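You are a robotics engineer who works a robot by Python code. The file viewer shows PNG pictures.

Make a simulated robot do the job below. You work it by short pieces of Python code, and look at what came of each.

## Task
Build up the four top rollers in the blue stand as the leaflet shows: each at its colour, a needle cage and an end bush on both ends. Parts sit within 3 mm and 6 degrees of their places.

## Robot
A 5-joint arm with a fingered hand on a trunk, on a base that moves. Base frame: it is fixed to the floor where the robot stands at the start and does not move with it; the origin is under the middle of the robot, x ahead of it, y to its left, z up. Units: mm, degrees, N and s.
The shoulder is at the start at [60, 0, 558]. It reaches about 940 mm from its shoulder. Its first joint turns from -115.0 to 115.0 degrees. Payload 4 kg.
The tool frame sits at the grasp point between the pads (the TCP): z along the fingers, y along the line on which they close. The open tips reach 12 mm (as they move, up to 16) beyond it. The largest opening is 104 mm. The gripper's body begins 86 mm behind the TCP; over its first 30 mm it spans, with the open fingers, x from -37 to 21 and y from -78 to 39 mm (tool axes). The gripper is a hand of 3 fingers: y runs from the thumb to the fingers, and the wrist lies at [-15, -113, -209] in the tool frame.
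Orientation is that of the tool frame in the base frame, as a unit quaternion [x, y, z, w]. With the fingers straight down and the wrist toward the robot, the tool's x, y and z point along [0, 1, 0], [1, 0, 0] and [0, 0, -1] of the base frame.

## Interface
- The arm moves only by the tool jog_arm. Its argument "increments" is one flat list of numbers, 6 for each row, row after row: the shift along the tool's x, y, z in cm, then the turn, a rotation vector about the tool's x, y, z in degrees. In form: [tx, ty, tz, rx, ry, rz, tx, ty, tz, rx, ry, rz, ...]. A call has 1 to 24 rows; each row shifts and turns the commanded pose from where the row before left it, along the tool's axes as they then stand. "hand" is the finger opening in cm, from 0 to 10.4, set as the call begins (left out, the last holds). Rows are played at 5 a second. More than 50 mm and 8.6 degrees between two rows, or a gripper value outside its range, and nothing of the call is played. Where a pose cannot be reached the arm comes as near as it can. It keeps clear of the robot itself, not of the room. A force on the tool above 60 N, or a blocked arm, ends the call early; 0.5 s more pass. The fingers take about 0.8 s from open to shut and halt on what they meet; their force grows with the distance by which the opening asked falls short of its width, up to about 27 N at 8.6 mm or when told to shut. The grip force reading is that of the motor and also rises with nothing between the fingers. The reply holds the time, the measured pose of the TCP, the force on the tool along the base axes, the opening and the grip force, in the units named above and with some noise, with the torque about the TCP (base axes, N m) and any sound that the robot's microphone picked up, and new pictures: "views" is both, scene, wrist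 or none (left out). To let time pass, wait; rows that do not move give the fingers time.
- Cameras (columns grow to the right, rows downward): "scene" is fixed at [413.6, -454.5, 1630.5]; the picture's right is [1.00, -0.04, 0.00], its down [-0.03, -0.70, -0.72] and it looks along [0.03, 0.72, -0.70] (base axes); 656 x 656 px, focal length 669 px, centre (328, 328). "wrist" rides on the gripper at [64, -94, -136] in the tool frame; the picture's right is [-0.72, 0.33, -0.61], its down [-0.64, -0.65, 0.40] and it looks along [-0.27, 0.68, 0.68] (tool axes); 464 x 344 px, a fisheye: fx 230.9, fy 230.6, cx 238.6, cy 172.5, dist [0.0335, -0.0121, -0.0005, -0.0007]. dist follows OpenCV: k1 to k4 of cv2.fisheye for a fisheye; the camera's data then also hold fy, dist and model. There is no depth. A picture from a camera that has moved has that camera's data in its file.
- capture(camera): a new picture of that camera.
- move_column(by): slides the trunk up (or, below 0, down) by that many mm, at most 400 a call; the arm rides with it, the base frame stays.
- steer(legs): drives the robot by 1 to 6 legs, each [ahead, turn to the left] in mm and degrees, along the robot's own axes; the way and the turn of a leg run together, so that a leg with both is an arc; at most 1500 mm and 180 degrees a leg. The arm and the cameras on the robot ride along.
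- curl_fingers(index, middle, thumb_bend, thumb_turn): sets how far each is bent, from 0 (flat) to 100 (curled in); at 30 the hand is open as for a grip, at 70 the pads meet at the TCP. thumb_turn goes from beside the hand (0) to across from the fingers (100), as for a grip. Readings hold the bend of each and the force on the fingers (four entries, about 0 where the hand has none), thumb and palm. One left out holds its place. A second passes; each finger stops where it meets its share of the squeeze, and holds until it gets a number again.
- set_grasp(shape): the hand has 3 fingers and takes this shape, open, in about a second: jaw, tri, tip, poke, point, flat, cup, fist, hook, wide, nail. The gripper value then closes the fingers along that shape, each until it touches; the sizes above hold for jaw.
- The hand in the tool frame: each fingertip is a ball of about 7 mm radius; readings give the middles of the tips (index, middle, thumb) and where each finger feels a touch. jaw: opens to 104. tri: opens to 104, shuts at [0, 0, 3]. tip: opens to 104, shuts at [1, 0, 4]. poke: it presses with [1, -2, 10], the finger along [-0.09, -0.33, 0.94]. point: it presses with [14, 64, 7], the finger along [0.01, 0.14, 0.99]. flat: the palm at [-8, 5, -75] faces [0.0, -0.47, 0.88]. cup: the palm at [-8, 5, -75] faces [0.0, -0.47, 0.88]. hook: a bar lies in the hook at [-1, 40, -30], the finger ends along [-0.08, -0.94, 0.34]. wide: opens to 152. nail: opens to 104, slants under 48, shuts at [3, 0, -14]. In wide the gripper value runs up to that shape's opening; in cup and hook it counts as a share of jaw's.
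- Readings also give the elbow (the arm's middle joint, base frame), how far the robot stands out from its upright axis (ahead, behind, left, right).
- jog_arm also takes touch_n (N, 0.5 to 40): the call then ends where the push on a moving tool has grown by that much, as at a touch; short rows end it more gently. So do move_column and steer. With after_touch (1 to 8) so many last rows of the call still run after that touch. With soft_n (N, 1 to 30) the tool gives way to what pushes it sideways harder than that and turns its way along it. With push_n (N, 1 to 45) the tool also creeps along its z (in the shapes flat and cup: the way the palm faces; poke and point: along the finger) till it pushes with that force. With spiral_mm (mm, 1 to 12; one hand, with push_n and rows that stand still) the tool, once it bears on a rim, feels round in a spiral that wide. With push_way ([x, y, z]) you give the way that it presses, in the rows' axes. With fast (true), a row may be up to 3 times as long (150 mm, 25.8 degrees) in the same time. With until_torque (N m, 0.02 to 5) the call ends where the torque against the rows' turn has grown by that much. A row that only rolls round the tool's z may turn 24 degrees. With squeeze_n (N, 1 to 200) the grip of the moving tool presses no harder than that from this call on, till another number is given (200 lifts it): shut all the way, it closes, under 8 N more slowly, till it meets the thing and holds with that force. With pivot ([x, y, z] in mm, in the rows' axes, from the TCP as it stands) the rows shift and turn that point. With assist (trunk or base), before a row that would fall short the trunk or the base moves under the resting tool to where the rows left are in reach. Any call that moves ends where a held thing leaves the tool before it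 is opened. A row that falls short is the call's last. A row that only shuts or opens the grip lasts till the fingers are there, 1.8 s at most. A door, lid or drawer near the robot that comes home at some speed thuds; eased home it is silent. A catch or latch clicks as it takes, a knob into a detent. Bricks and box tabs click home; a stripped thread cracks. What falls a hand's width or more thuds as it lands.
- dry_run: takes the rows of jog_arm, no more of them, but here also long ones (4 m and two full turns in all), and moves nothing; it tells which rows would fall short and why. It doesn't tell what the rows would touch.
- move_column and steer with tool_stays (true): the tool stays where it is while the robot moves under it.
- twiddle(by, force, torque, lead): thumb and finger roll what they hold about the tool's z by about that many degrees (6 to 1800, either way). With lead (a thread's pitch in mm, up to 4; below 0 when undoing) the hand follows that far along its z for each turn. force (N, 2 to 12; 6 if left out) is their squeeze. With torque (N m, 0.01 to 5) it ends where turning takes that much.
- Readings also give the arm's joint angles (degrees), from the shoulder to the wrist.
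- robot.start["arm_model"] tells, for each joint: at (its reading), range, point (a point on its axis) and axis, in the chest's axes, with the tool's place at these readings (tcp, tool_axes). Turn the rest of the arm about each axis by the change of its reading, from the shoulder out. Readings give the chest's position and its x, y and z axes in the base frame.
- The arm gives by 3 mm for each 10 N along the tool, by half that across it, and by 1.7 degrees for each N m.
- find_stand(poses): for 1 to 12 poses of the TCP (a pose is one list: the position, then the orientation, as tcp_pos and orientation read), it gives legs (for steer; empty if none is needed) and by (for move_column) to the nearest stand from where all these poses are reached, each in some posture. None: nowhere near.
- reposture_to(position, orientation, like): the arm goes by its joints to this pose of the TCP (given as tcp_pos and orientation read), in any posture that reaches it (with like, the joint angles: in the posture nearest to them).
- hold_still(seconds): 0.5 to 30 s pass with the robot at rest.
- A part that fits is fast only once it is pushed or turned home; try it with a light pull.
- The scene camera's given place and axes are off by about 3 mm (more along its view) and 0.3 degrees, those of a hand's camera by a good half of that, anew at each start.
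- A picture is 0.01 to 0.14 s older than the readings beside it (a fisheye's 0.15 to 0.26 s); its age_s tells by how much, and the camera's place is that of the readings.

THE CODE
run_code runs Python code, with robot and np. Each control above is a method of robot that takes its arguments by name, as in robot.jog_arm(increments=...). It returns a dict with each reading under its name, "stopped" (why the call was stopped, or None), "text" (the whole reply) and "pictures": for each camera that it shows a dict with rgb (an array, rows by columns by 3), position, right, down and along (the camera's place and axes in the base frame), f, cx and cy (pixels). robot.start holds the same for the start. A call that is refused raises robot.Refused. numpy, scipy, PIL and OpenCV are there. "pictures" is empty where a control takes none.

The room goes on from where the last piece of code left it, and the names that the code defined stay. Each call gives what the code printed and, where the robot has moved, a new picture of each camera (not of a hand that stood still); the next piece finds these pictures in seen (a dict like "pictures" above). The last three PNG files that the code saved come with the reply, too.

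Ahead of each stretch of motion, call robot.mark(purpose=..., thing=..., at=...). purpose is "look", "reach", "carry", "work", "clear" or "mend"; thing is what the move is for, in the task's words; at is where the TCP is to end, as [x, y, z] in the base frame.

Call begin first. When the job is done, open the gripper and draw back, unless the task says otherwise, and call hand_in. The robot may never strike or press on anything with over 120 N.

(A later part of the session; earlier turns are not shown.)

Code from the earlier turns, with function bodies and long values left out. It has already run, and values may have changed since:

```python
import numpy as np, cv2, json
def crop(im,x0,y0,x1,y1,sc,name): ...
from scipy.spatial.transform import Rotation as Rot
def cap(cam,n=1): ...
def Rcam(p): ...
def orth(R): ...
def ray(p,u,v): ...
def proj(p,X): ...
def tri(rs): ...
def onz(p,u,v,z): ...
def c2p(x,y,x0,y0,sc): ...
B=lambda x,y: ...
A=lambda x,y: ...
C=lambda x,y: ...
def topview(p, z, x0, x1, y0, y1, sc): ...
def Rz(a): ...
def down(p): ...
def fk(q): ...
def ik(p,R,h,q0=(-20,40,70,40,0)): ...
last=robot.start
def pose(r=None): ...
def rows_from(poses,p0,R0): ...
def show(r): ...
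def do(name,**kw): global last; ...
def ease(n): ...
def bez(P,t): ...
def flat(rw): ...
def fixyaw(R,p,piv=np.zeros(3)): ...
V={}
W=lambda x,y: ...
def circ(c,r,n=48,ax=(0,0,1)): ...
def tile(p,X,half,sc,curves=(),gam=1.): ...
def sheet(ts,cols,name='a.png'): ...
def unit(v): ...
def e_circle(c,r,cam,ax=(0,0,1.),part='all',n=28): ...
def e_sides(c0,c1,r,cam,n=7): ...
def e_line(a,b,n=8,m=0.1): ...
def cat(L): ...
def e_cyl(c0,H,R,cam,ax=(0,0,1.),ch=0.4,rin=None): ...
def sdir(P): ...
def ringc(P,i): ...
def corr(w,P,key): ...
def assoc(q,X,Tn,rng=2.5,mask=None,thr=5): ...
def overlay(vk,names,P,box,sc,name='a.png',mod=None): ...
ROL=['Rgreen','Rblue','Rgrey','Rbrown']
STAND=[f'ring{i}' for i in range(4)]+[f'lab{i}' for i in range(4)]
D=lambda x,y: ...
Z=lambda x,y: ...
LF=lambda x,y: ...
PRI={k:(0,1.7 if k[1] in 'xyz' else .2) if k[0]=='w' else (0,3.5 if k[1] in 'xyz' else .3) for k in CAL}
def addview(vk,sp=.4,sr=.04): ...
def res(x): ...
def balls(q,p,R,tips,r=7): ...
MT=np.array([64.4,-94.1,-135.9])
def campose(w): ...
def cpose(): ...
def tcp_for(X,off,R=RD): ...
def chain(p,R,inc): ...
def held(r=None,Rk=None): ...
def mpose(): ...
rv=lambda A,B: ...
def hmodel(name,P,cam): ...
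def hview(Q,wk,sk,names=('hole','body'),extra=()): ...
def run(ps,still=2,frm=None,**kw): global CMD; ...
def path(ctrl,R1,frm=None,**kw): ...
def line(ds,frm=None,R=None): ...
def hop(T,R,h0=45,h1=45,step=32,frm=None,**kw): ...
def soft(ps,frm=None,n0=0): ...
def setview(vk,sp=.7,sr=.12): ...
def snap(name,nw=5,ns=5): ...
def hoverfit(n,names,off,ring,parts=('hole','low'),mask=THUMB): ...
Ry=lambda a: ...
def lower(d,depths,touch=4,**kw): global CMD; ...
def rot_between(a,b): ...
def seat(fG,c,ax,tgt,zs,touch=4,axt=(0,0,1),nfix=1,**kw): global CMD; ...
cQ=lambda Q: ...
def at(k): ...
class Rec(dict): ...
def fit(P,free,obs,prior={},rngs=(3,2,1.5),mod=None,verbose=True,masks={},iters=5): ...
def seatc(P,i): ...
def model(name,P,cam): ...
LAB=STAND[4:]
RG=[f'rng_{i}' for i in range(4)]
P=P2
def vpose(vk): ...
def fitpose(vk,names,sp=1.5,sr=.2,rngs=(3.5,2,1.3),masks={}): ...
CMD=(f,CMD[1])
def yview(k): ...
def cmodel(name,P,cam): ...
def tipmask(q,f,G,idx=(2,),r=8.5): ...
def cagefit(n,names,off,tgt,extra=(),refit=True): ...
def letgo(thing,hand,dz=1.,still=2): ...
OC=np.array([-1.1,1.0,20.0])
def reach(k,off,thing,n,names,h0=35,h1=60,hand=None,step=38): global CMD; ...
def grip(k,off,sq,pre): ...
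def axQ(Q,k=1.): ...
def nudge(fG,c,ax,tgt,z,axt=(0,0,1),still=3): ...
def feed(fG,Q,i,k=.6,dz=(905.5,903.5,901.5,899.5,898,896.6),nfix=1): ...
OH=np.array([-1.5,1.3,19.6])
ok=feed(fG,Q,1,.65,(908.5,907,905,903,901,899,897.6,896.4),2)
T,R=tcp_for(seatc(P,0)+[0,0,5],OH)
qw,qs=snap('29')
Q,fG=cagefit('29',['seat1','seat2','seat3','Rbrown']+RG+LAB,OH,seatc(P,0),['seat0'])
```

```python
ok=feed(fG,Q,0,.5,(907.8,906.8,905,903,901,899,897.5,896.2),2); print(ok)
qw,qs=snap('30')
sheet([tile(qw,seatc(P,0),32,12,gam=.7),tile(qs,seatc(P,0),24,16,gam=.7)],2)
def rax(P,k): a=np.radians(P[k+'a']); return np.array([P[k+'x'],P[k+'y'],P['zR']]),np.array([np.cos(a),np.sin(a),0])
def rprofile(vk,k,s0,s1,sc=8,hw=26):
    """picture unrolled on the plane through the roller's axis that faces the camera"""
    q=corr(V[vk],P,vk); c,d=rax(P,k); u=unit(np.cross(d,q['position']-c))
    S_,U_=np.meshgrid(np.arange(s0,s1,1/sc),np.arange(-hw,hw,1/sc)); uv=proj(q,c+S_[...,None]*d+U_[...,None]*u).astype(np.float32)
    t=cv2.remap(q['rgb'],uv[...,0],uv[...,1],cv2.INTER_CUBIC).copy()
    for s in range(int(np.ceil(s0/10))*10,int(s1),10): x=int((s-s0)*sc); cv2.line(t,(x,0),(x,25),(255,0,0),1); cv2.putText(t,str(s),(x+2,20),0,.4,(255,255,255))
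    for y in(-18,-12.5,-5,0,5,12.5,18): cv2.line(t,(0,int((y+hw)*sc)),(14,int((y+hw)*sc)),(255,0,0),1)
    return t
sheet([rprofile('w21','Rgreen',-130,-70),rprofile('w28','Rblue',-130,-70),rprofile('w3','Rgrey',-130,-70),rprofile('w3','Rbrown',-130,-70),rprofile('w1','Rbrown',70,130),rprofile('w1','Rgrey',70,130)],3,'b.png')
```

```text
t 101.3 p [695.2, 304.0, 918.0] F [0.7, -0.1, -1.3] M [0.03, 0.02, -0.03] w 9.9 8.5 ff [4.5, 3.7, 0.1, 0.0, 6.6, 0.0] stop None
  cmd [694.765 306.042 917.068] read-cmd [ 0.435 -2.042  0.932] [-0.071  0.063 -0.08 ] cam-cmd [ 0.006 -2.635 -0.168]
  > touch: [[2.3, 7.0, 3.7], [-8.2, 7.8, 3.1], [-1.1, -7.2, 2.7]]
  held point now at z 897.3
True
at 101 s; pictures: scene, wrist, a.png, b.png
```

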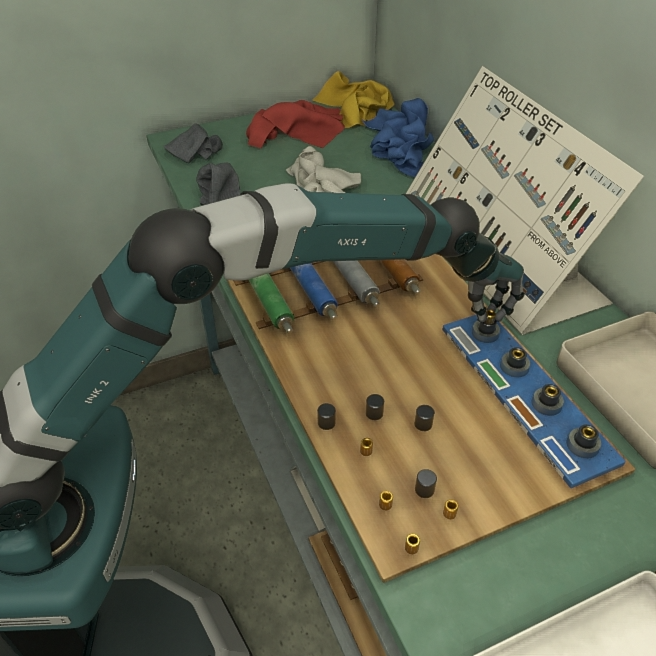

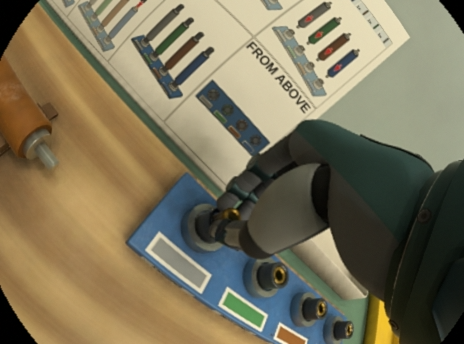

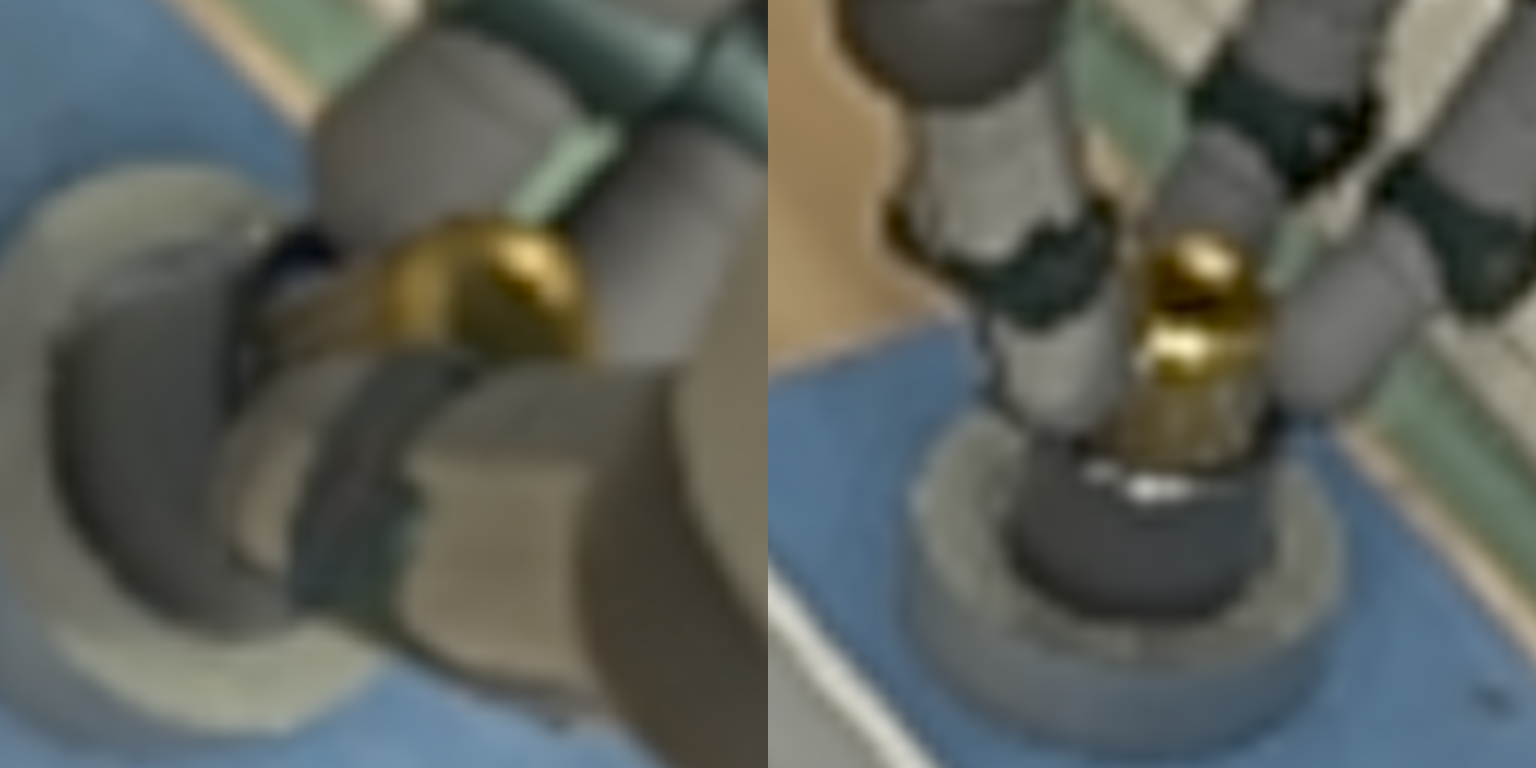

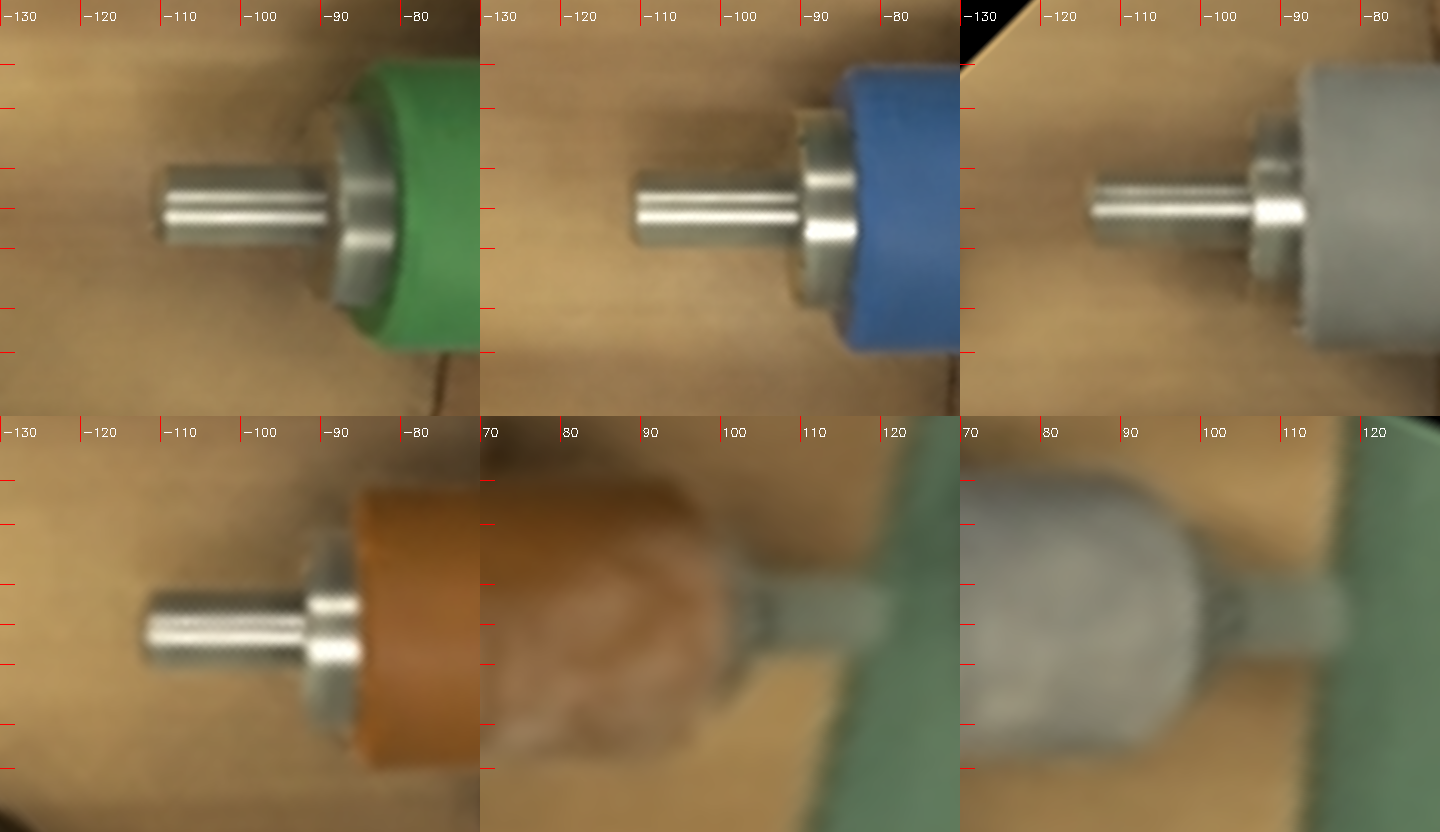

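```python
_model2=model
for k,s in zip(ROL,(3.3,3.1,.3,2.0)): P[k+'s']=s; P[k+'z']=P['zR']
P['LB']=87.3
def rax(P,k):
    a=np.radians(P[k+'a']); d=np.array([np.cos(a),np.sin(a),0]); return np.array([P[k+'x'],P[k+'y'],P['zR']])+d*P[k+'s'],d
def e_roll(c,d,cam,P,n=16,ends=True):
    L=[e_sides(c-d*(P['LB']-3),c+d*(P['LB']-3),P['RR'],cam,n)]
    if ends:
        for sg in(-1,1): L.append(e_circle(c+sg*d*(P['LB']-.2),P['RR']-.2,cam,d,'near',16))
    return cat(L)
def model(name,P,cam):
    if name[0]=='R': c,d=rax(P,name); return e_roll(c,d,cam,P)
    return _model2(name,P,cam)
OB2={'S0':ROL+['c1','c2','c3','bo1','bo2'],'w3':['Rgrey','Rbrown','bo1']+STAND,'w4':['Rgrey','Rbrown','bo1']+STAND,'w7':['bo2','bo3','c1','c2','c3','Rgrey'],'w10':ROL+['bo2','c3']+LAB[1:],'w21':ROL+['c3','bc2','bc3'],'w25':ROL[1:]+['c1','c2']+LAB[1:],'w28':ROL[1:]+['c1']+LAB[1:],'w1':ROL[1:]+['bo1','bo2','bo3','c1','c2']+STAND[1:]}
P,sd=fit(P,['zR','RR','LB']+[k+c for k in ROL for c in 'xas']+[v+'_'+c for v in OB2 if v[0]=='w' for c in 'xyzabc'],OB2,PRI,rngs=(2.5,1.5,1.2))
print({k:(round(P[k],2),round(sd[k],2)) for k in('zR','RR','LB')})
for k in ROL: print(k,*rax(P,k),P[k+'a'])
overlay('S0',ROL,P,(225,210,435,345),6,'b.png')
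def handview(sk,fG,x,sc=6):
    q=corr(V[sk],P,None); f,G=fG
    Z_,Y_=np.meshgrid(np.arange(-110,25,1/sc),np.arange(-70,80,1/sc),indexing='ij'); X=f+np.stack([np.full_like(Y_,x),Y_,Z_],-1)@G.T
    uv=proj(q,X).astype(np.float32); t=cv2.remap(q['rgb'],uv[...,0],uv[...,1],cv2.INTER_CUBIC); t=(255*(t/255.)**.7).astype(np.uint8)
    for y in range(-60,80,20): cv2.line(t,((y+70)*sc,0),((y+70)*sc,t.shape[0]),(255,0,0),1); cv2.putText(t,str(y),((y+70)*sc+2,12),0,.45,(255,255,0))
    for z in range(-100,25,20): cv2.line(t,(0,(z+110)*sc),(t.shape[1],(z+110)*sc),(255,0,0),1); cv2.putText(t,str(z),(2,(z+110)*sc-2),0,.45,(255,255,0))
    return t
sheet([handview('s14',vpose('w14'),-11),handview('s3',vpose('w3'),-11)],2)
```

```text
{'S0': (404, 0.2), 'w3': (237, 0.08), 'w4': (215, 0.1), 'w7': (200, 0.2), 'w10': (271, 0.2), 'w21': (244, 0.3), 'w25': (166, 0.22), 'w28': (143, 0.25), 'w1': (540, 0.2)}
{'zR': (884.03, np.float64(0.21)), 'RR': (18.04, np.float64(0.04)), 'LB': (87.85, np.float64(0.15))}
Rgreen [341.478 416.297 884.028] [-0.366  0.931  0.   ] 111.47930596414683
Rblue [413.849 444.792 884.028] [-0.367  0.93   0.   ] 111.56095920539013
Rgrey [486.455 473.537 884.028] [-0.368  0.93   0.   ] 111.57873570783208
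Rbrown [558.325 502.033 884.028] [-0.363  0.932  0.   ] 111.2539460591345
at 101 s; pictures: b.png, a.png
```

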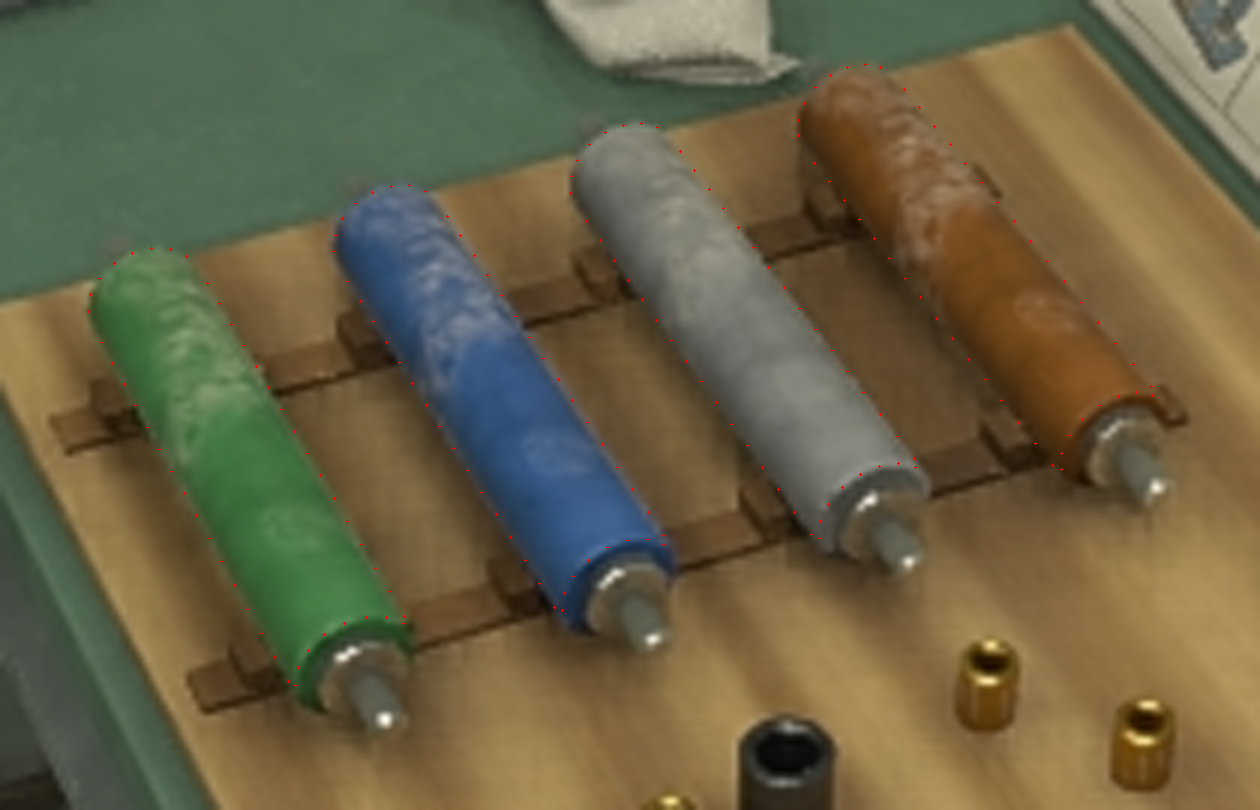

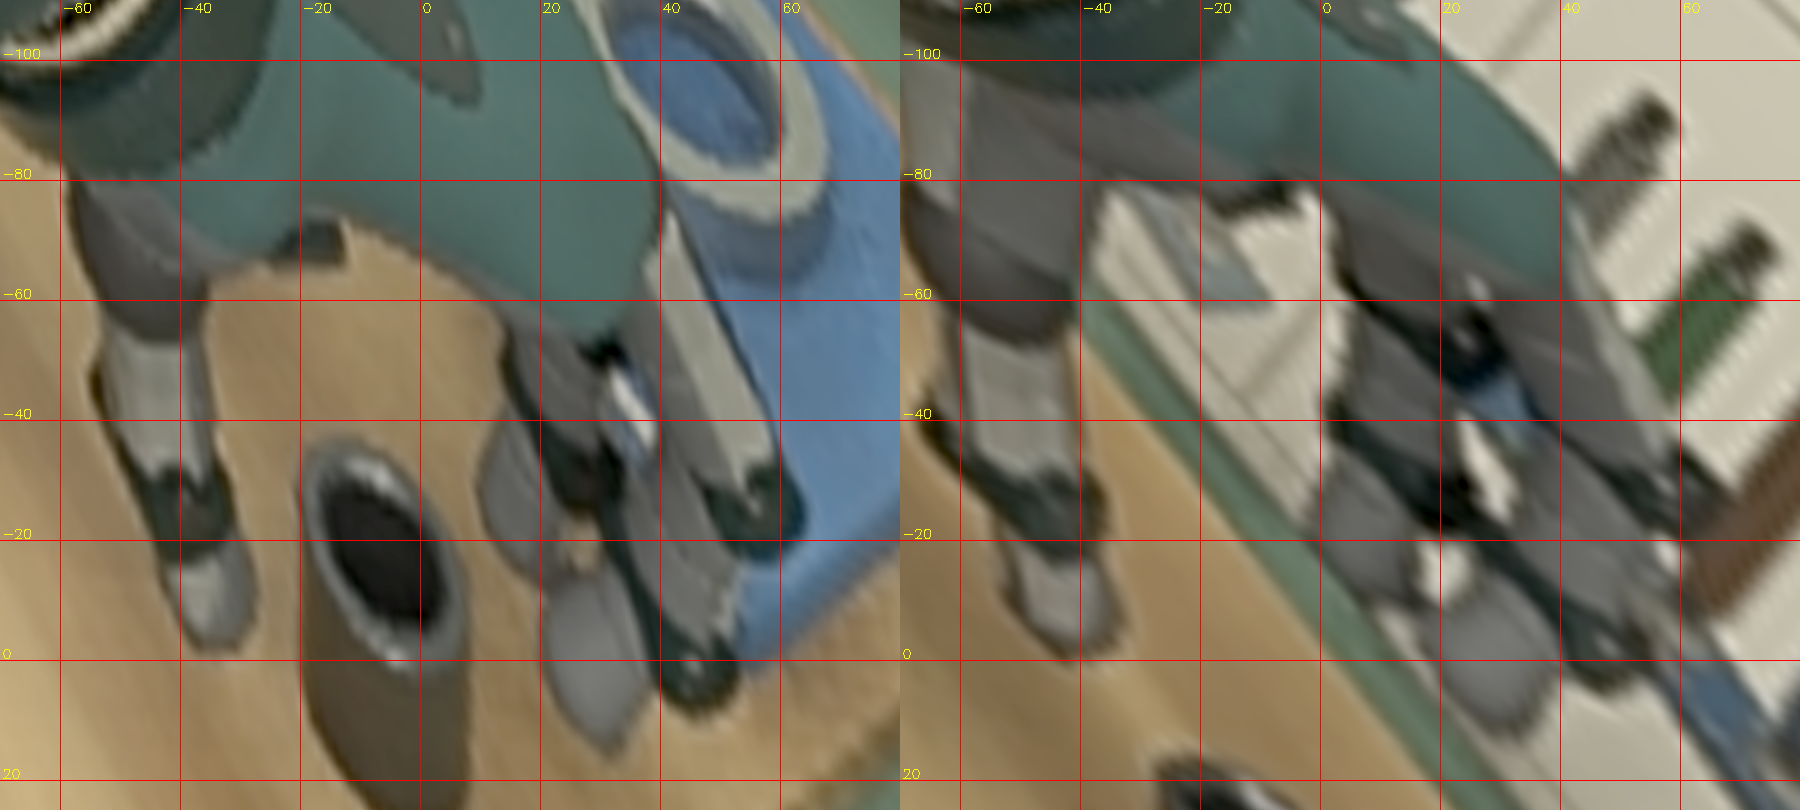

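```python
from scipy.optimize import brentq
Rx=lambda a:Rot.from_rotvec([np.radians(a),0,0]).as_matrix()
ORo=np.array([-1.0,.3,2.2])
def rollgrip(k,beta):
    c,d=rax(P,k); n=np.array([d[1],-d[0],0]); R0=np.array([d,n,[0,0,-1]]).T
    g=lambda ph:rv(fixyaw(R0@Rx(beta)@Ry(ph),c,ORo),R0@Rx(beta)@Ry(ph))[2]
    ph=brentq(g,-5,45); R=R0@Rx(beta)@Ry(ph); return c-R@ORo,R,ph
HALF=P['LB']+27
def upright(R,r_tool,X):
    R1=rot_between(R@r_tool,[0,0,-1])@R; return tcp_for(X,ORo,R1)
for k,i in(('Rblue',3),('Rbrown',2),('Rgreen',1),('Rgrey',0)):
    T,R,ph=rollgrip(k,10); rt=R.T@rax(P,k)[1]
    T2,R2=upright(R,rt,seatc(P,i)+[0,0,P['LB']+6])
    print(k,round(ph,1),T,ik(T,R,958)[0],'|',T2,ik(T2,R2,958,(-10,20,100,-20,-90))[0],'cam',T2+R2@MT,'turn',np.linalg.norm(rv(R2,R)).round())
    tips=np.array([[5.7,32.4,4.1],[-10.9,32.2,3.7],[-.6,-33,2.7]]); print('   tip z',(T+tips@R.T)[:,2])
```

```text
Rblue 16.9 [413.845 445.133 886.439] [-48.304  19.595 104.232  25.181  33.696] | [783.171  83.178 998.049] [ -9.093  27.355  96.996 -20.94  -79.663] cam [607.435  73.408 975.861] turn 100.0
   tip z [878.578 874.246 889.454]
Rbrown 13.1 [558.261 502.517 886.414] [-42.875  44.163  63.538  42.82   27.018] | [753.159 156.807 997.893] [-15.411  25.392 102.567 -27.5   -82.018] cam [581.452 125.614 966.041] turn 103.0
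   tip z [878.13  874.836 889.421]
Rgreen 20.0 [341.525 416.514 886.453] [-52.107   9.049 119.703  18.753  38.913] | [723.435 231.177 998.182] [-21.777  23.297 101.383 -18.781 -77.619] cam [552.748 184.883 984.272] turn 105.0
   tip z [878.958 873.759 889.483]
Rgrey 14.6 [486.412 473.964 886.425] [-45.293  30.884  86.255  32.82   29.725] | [694.297 305.061 997.955] [-28.354  24.166 103.523 -26.059 -81.093] cam [532.964 236.826 969.907] turn 109.0
   tip z [878.307 874.601 889.433]
at 101 s; pictures: none, as the robot has not moved
```

```python
letgo('lower needle cage in the grey place',3.0,0,2)
Tg,Rg,ph=rollgrip('Rblue',10)
robot.mark(purpose='reach',thing='blue top roller',at=Tg.tolist())
ps=hop(Tg+[0,0,36],Rg,55,40,step=36,rot=(.1,.85))
print(robot.dry_run(increments=flat(rows_from(ps,*CMD)))['text'])
run(ps,still=3,hand=5.0)
qw,qs=snap('31'); f,G=fitpose('w31',ROL); print('fit-cmd',f-CMD[0],rv(G,CMD[1]),'read-fit',pose()[0]-f)
overlay('w31',ROL,P,(0,0,464,344),3,'a.png'); crop(V['s31']['rgb'],220,170,640,490,3,'b.png')
```

```text
t 102.7 p [695.3, 303.8, 918.2] F [0.3, 0.9, 0.3] M [-0.02, 0.0, -0.01] w 30.1 0.1 ff [0.0, 0.1, 0.1, 0.1, 0.1, 0.1] stop None
  cmd [694.765 306.042 917.068] read-cmd [ 0.535 -2.242  1.132] [-0.071  0.063 -0.08 ] cam-cmd [ 0.106 -2.752 -0.066]
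  > mean force: [-0.08, 0.05, 0.17]
every row is in reach
fingertips at the last pose, as now bent (base frame): [[432.0, 458.0, 914.0], [437.0, 443.0, 909.0], [392.0, 436.0, 921.0]]
t 106.0 p [414.8, 445.7, 918.7] F [-0.2, 0.6, 0.5] M [-0.01, 0.01, 0.01] w 48.7 0.1 ff [0.1, 0.0, 0.1, 0.1, 0.1, 0.0] stop None
  cmd [413.845 445.133 922.439] read-cmd [ 0.955  0.567 -3.739] [-0.174 -0.071  0.014] cam-cmd [ 0.109 -0.588 -2.398]
  > mean force: [-0.11, 0.26, -0.09]
{'w31': (115, 0.42)}
fit-cmd [ 1.856  0.012 -1.488] [-0.19   0.053  0.039] read-fit [-0.901  0.555 -2.251]
at 106 s; pictures: scene, wrist, a.png, b.png
```

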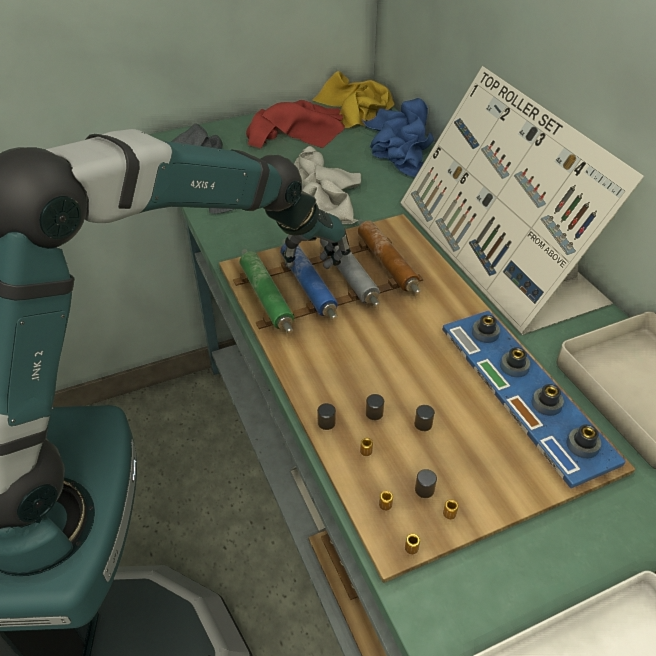

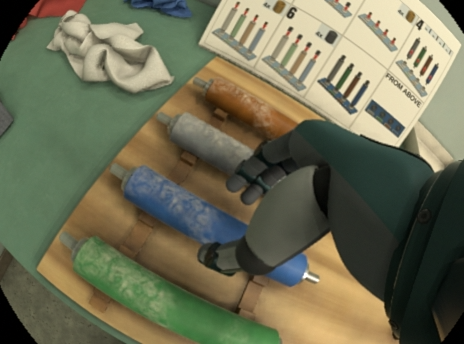

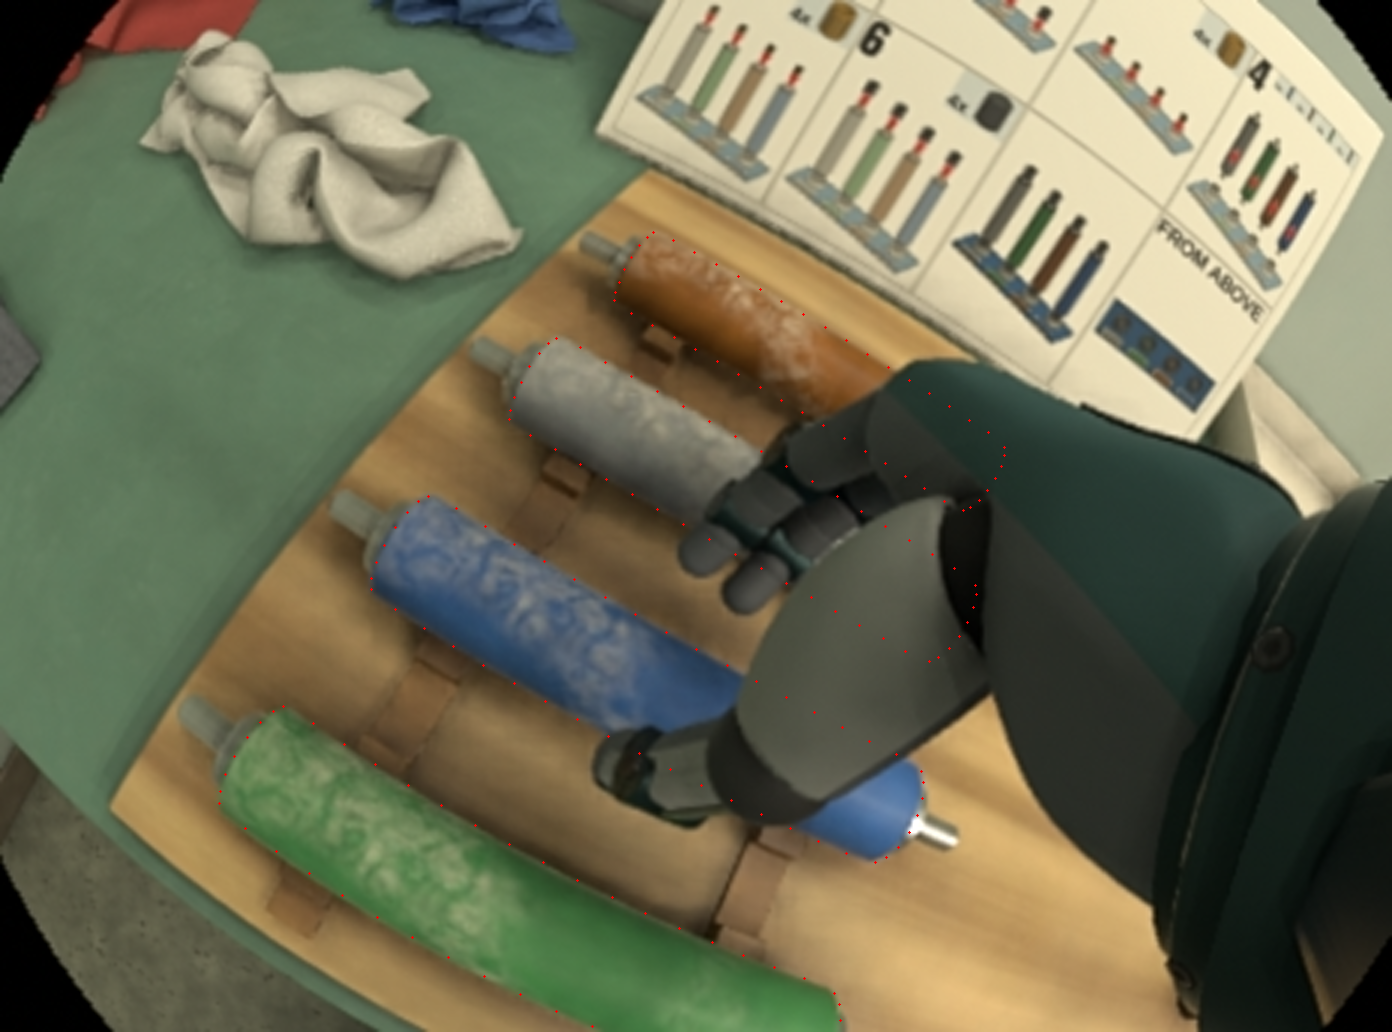

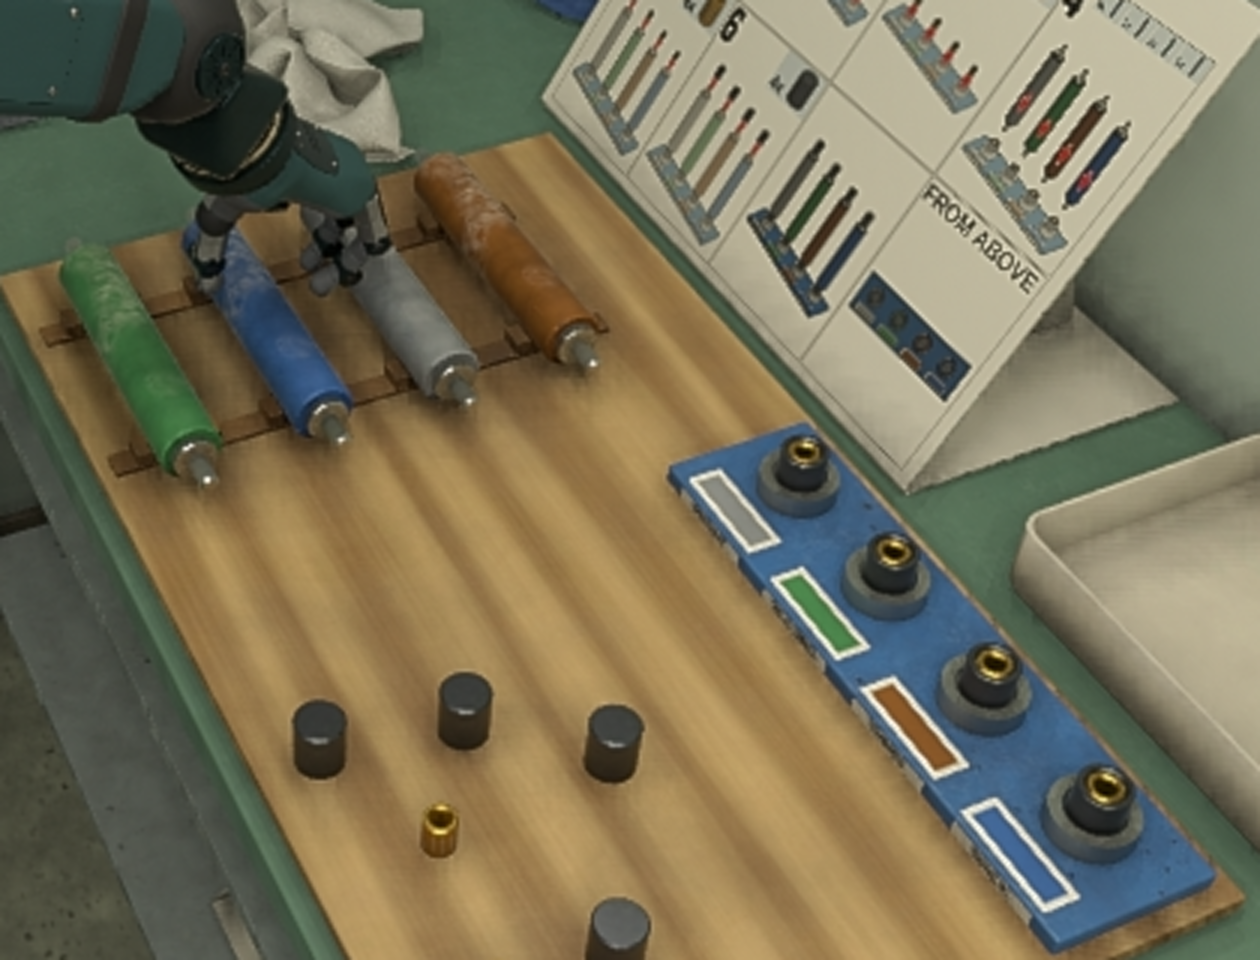

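```python
CMD=(f+[-.4,.3,-.5],CMD[1]); d=Tg-CMD[0]; print(d)
run(line([[d[0],d[1],-4],[d[0],d[1],-12],[d[0],d[1],-20],[d[0],d[1],-27],[d[0],d[1],-32],d],R=Rg),still=3)
qw,qs=snap('32'); f,G=fitpose('w32',ROL); print('fit-cmd',f-CMD[0],rv(G,CMD[1]),'read-fit',pose()[0]-f,'roller in tool',G.T@(rax(P,'Rblue')[0]-f))
sheet([tile(qw,f,70,5.5,gam=.7),tile(qs,f,48,8,gam=.7)],2)
sheet([rprofile('w32','Rgreen',70,130),rprofile('w32','Rblue',70,130),rprofile('w32','Rgrey',70,130)],3,'b.png')
```

```text
[ -1.456  -0.312 -34.012]
t 107.9 p [414.2, 442.7, 885.9] F [0.0, -0.5, -0.4] M [0.0, -0.01, -0.02] w 48.7 0.1 ff [0.1, 0.1, 0.0, 0.1, 0.1, 0.1] stop None
  cmd [413.845 445.133 886.439] read-cmd [ 0.355 -2.433 -0.539] [-0.174 -0.071  0.014] cam-cmd [-0.284 -2.489  0.374]
  > mean force: [0.02, 0.24, -0.12]
{'w32': (115, 0.3)}
fit-cmd [ 0.013 -0.78  -1.03 ] [-0.092 -0.086 -0.032] read-fit [ 0.342 -1.653  0.491] roller in tool [0.01  0.39  1.396]
at 108 s; pictures: scene, wrist, a.png, b.png
```

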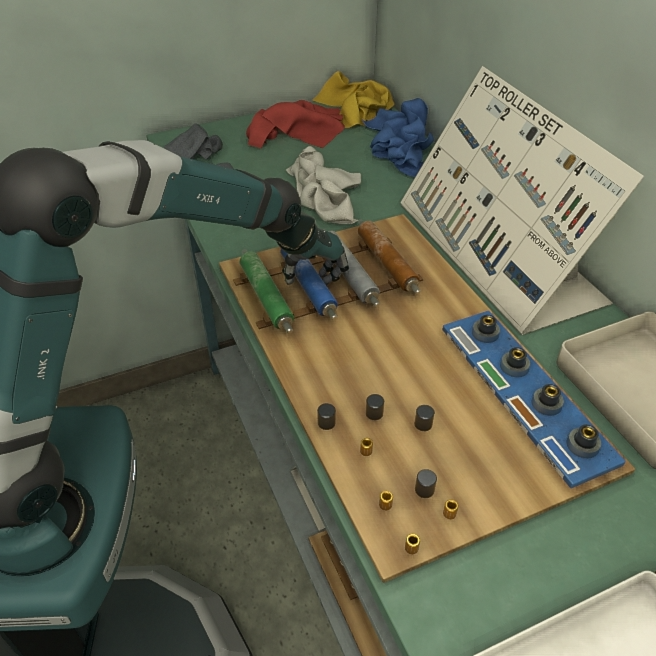

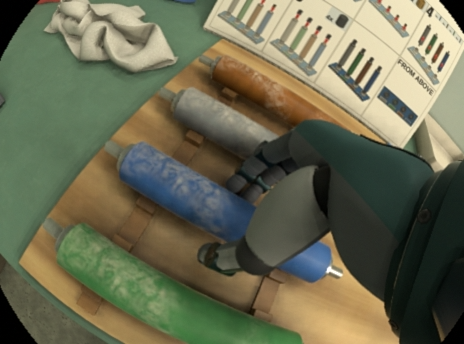

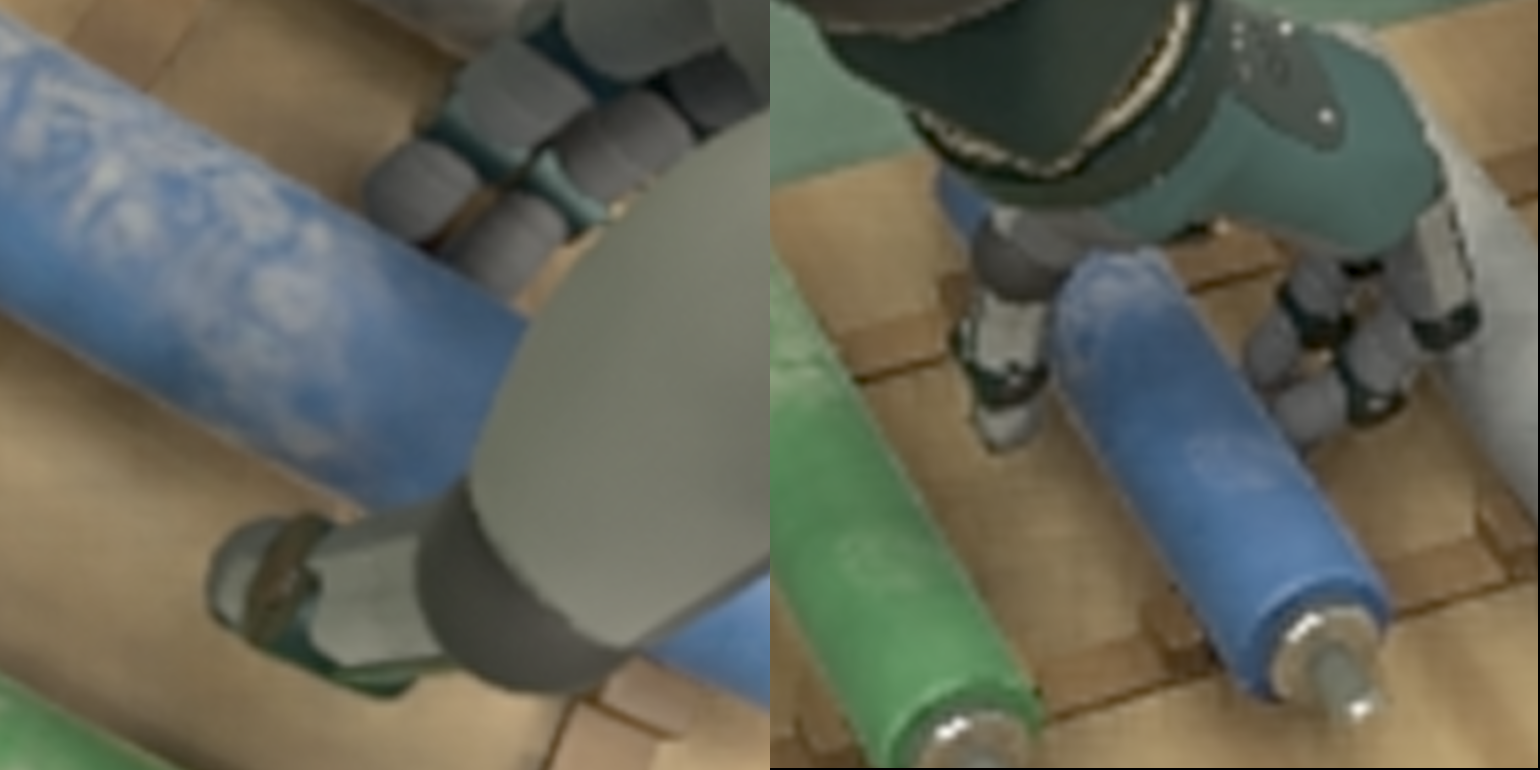

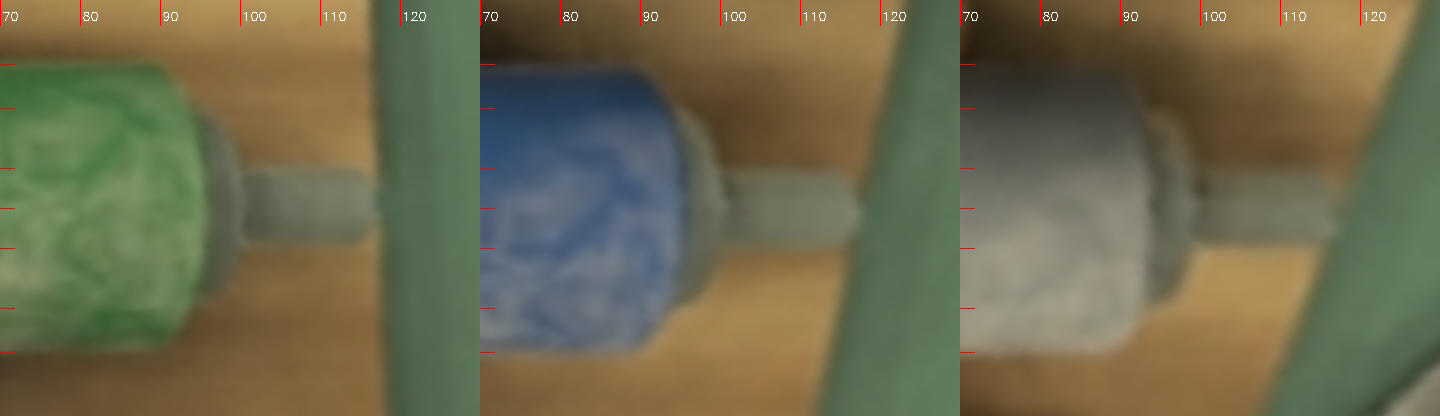

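```python
CMD=(f,CMD[1])
r=run([],still=5,hand=0,squeeze_n=200); print(last['fingertips'])
def rmodel(name,P,cam):
    c=np.array([P['hx'],P['hy'],P['hz']]); d=unit(P['d0']+np.radians(P['ha'])*P['u0']+np.radians(P['hb'])*P['v0'])
    if name=='rbody': return e_sides(c-d*(P['LB']-3),c+d*(P['LB']-3),P['RR'],cam,36)
    if name in('rend+','rend-'):
        sg=1 if name[-1]=='+' else -1; return e_circle(c+sg*d*(P['LB']-.2),P['RR']-.2,cam,d,'near',24)
    if name in('rfar+','rfar-'):
        sg=1 if name[-1]=='+' else -1; return e_circle(c+sg*d*(P['LB']-.2),P['RR']-.2,cam,d,'far',24)
    if name in('pin+','pin-'):
        sg=1 if name[-1]=='+' else -1; return cat([e_sides(c+sg*d*(HALF-13),c+sg*d*(HALF-2),4.8,cam,5),e_circle(c+sg*d*(HALF-.5),4.4,cam,d,'all',12)])
    return model(name,P,cam)
def setroll(c,d):
    P['hx'],P['hy'],P['hz']=c; P['d0']=unit(d); P['u0']=unit(np.cross(d,[0.3,1,0.2] if abs(d[2])>.7 else [0,0,1.])); P['v0']=np.cross(P['d0'],P['u0']); P['ha']=P['hb']=0.
def getroll(Q): return cQ(Q),unit(Q['d0']+np.radians(Q['ha'])*Q['u0']+np.radians(Q['hb'])*Q['v0'])
robot.mark(purpose='carry',thing='blue top roller into the blue place',at=[783,83,998])
r=run(line([[0,0,3],[0,0,10],[0,0,20],[0,0,32],[0,0,42]]),still=3); print(last['fingertips'])
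qw,qs=snap('33'); f,G=fitpose('w33',['Rgreen','Rgrey','Rbrown']); print('fit-cmd',f-CMD[0],rv(G,CMD[1]),'read-fit',pose()[0]-f)
rt=Rg.T@rax(P,'Rblue')[1]
setroll(f+G@[0,.4,1.4],G@rt)
Q,sd=fit(P,['hx','hy','hz','ha','hb'],{'w33':['rbody','rend+','rend-'],'s33':['rbody','rend-']},mod=rmodel,rngs=(4,3,2,1.3))
c,d=getroll(Q); print('in tool',G.T@(c-f),G.T@d,'was',rt,{k:round(v,2) for k,v in sd.items()})
overlay('w33',['rbody','rend+','rend-','pin+','pin-'],Q,(0,40,400,344),3,'a.png',rmodel); overlay('s33',['rbody','rend+','rend-','pin+','pin-'],Q,(230,180,400,340),6,'b.png',rmodel)
```

```text
t 110.1 p [414.3, 442.8, 885.8] F [0.3, -0.1, -0.1] M [0.02, 0.03, 0.0] w 27.3 27.2 ff [17.5, 8.4, 0.0, 0.0, 24.5, 0.0] stop None
  cmd [413.858 444.353 885.409] read-cmd [ 0.442 -1.553  0.391] [-0.09   0.02   0.108] cam-cmd [-0.174 -1.526  1.27 ]
  > mean force: [0.77, 0.49, -0.01]
  > touch: [[6.6, 17.2, 3.6], [-11.1, 17.5, 1.5], [0.1, -18.8, 2.8]]
[[6.3, 20.4, 4.3], [-11.0, 21.0, 4.3], [-0.5, -22.7, 3.7]]
t 112.4 p [413.9, 443.9, 927.9] F [0.6, 0.2, -7.8] M [0.0, -0.03, 0.02] w 26.5 26.9 ff [16.9, 8.4, 0.0, 0.0, 23.6, 0.0] stop None
  cmd [413.858 444.353 927.409] read-cmd [ 0.042 -0.453  0.491] [-0.091  0.001  0.226] cam-cmd [-2.084  0.234  1.494]
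  > mean force: [-0.04, 0.05, -7.96]
  > touch: [[5.6, 17.1, 3.5], [-11.4, 16.4, 2.6], [-0.9, -18.7, 2.5]]
[[6.3, 20.4, 4.3], [-11.0, 21.0, 4.3], [-0.9, -23.3, 3.5]]
{'w33': (82, 0.23)}
fit-cmd [0.511 0.516 0.326] [ 0.016 -0.05  -0.029] read-fit [-0.469 -0.969  0.165]
{'w33': (62, 0.2), 's33': (77, 0.2)}
in tool [-0.014  0.485  3.733] [ 0.951 -0.02   0.307] was [0.957 0.    0.29 ] {'hx': np.float64(0.12), 'hy': np.float64(0.19), 'hz': np.float64(0.27), 'ha': np.float64(0.12), 'hb': np.float64(0.26)}
at 112 s; pictures: scene, wrist, a.png, b.png
```

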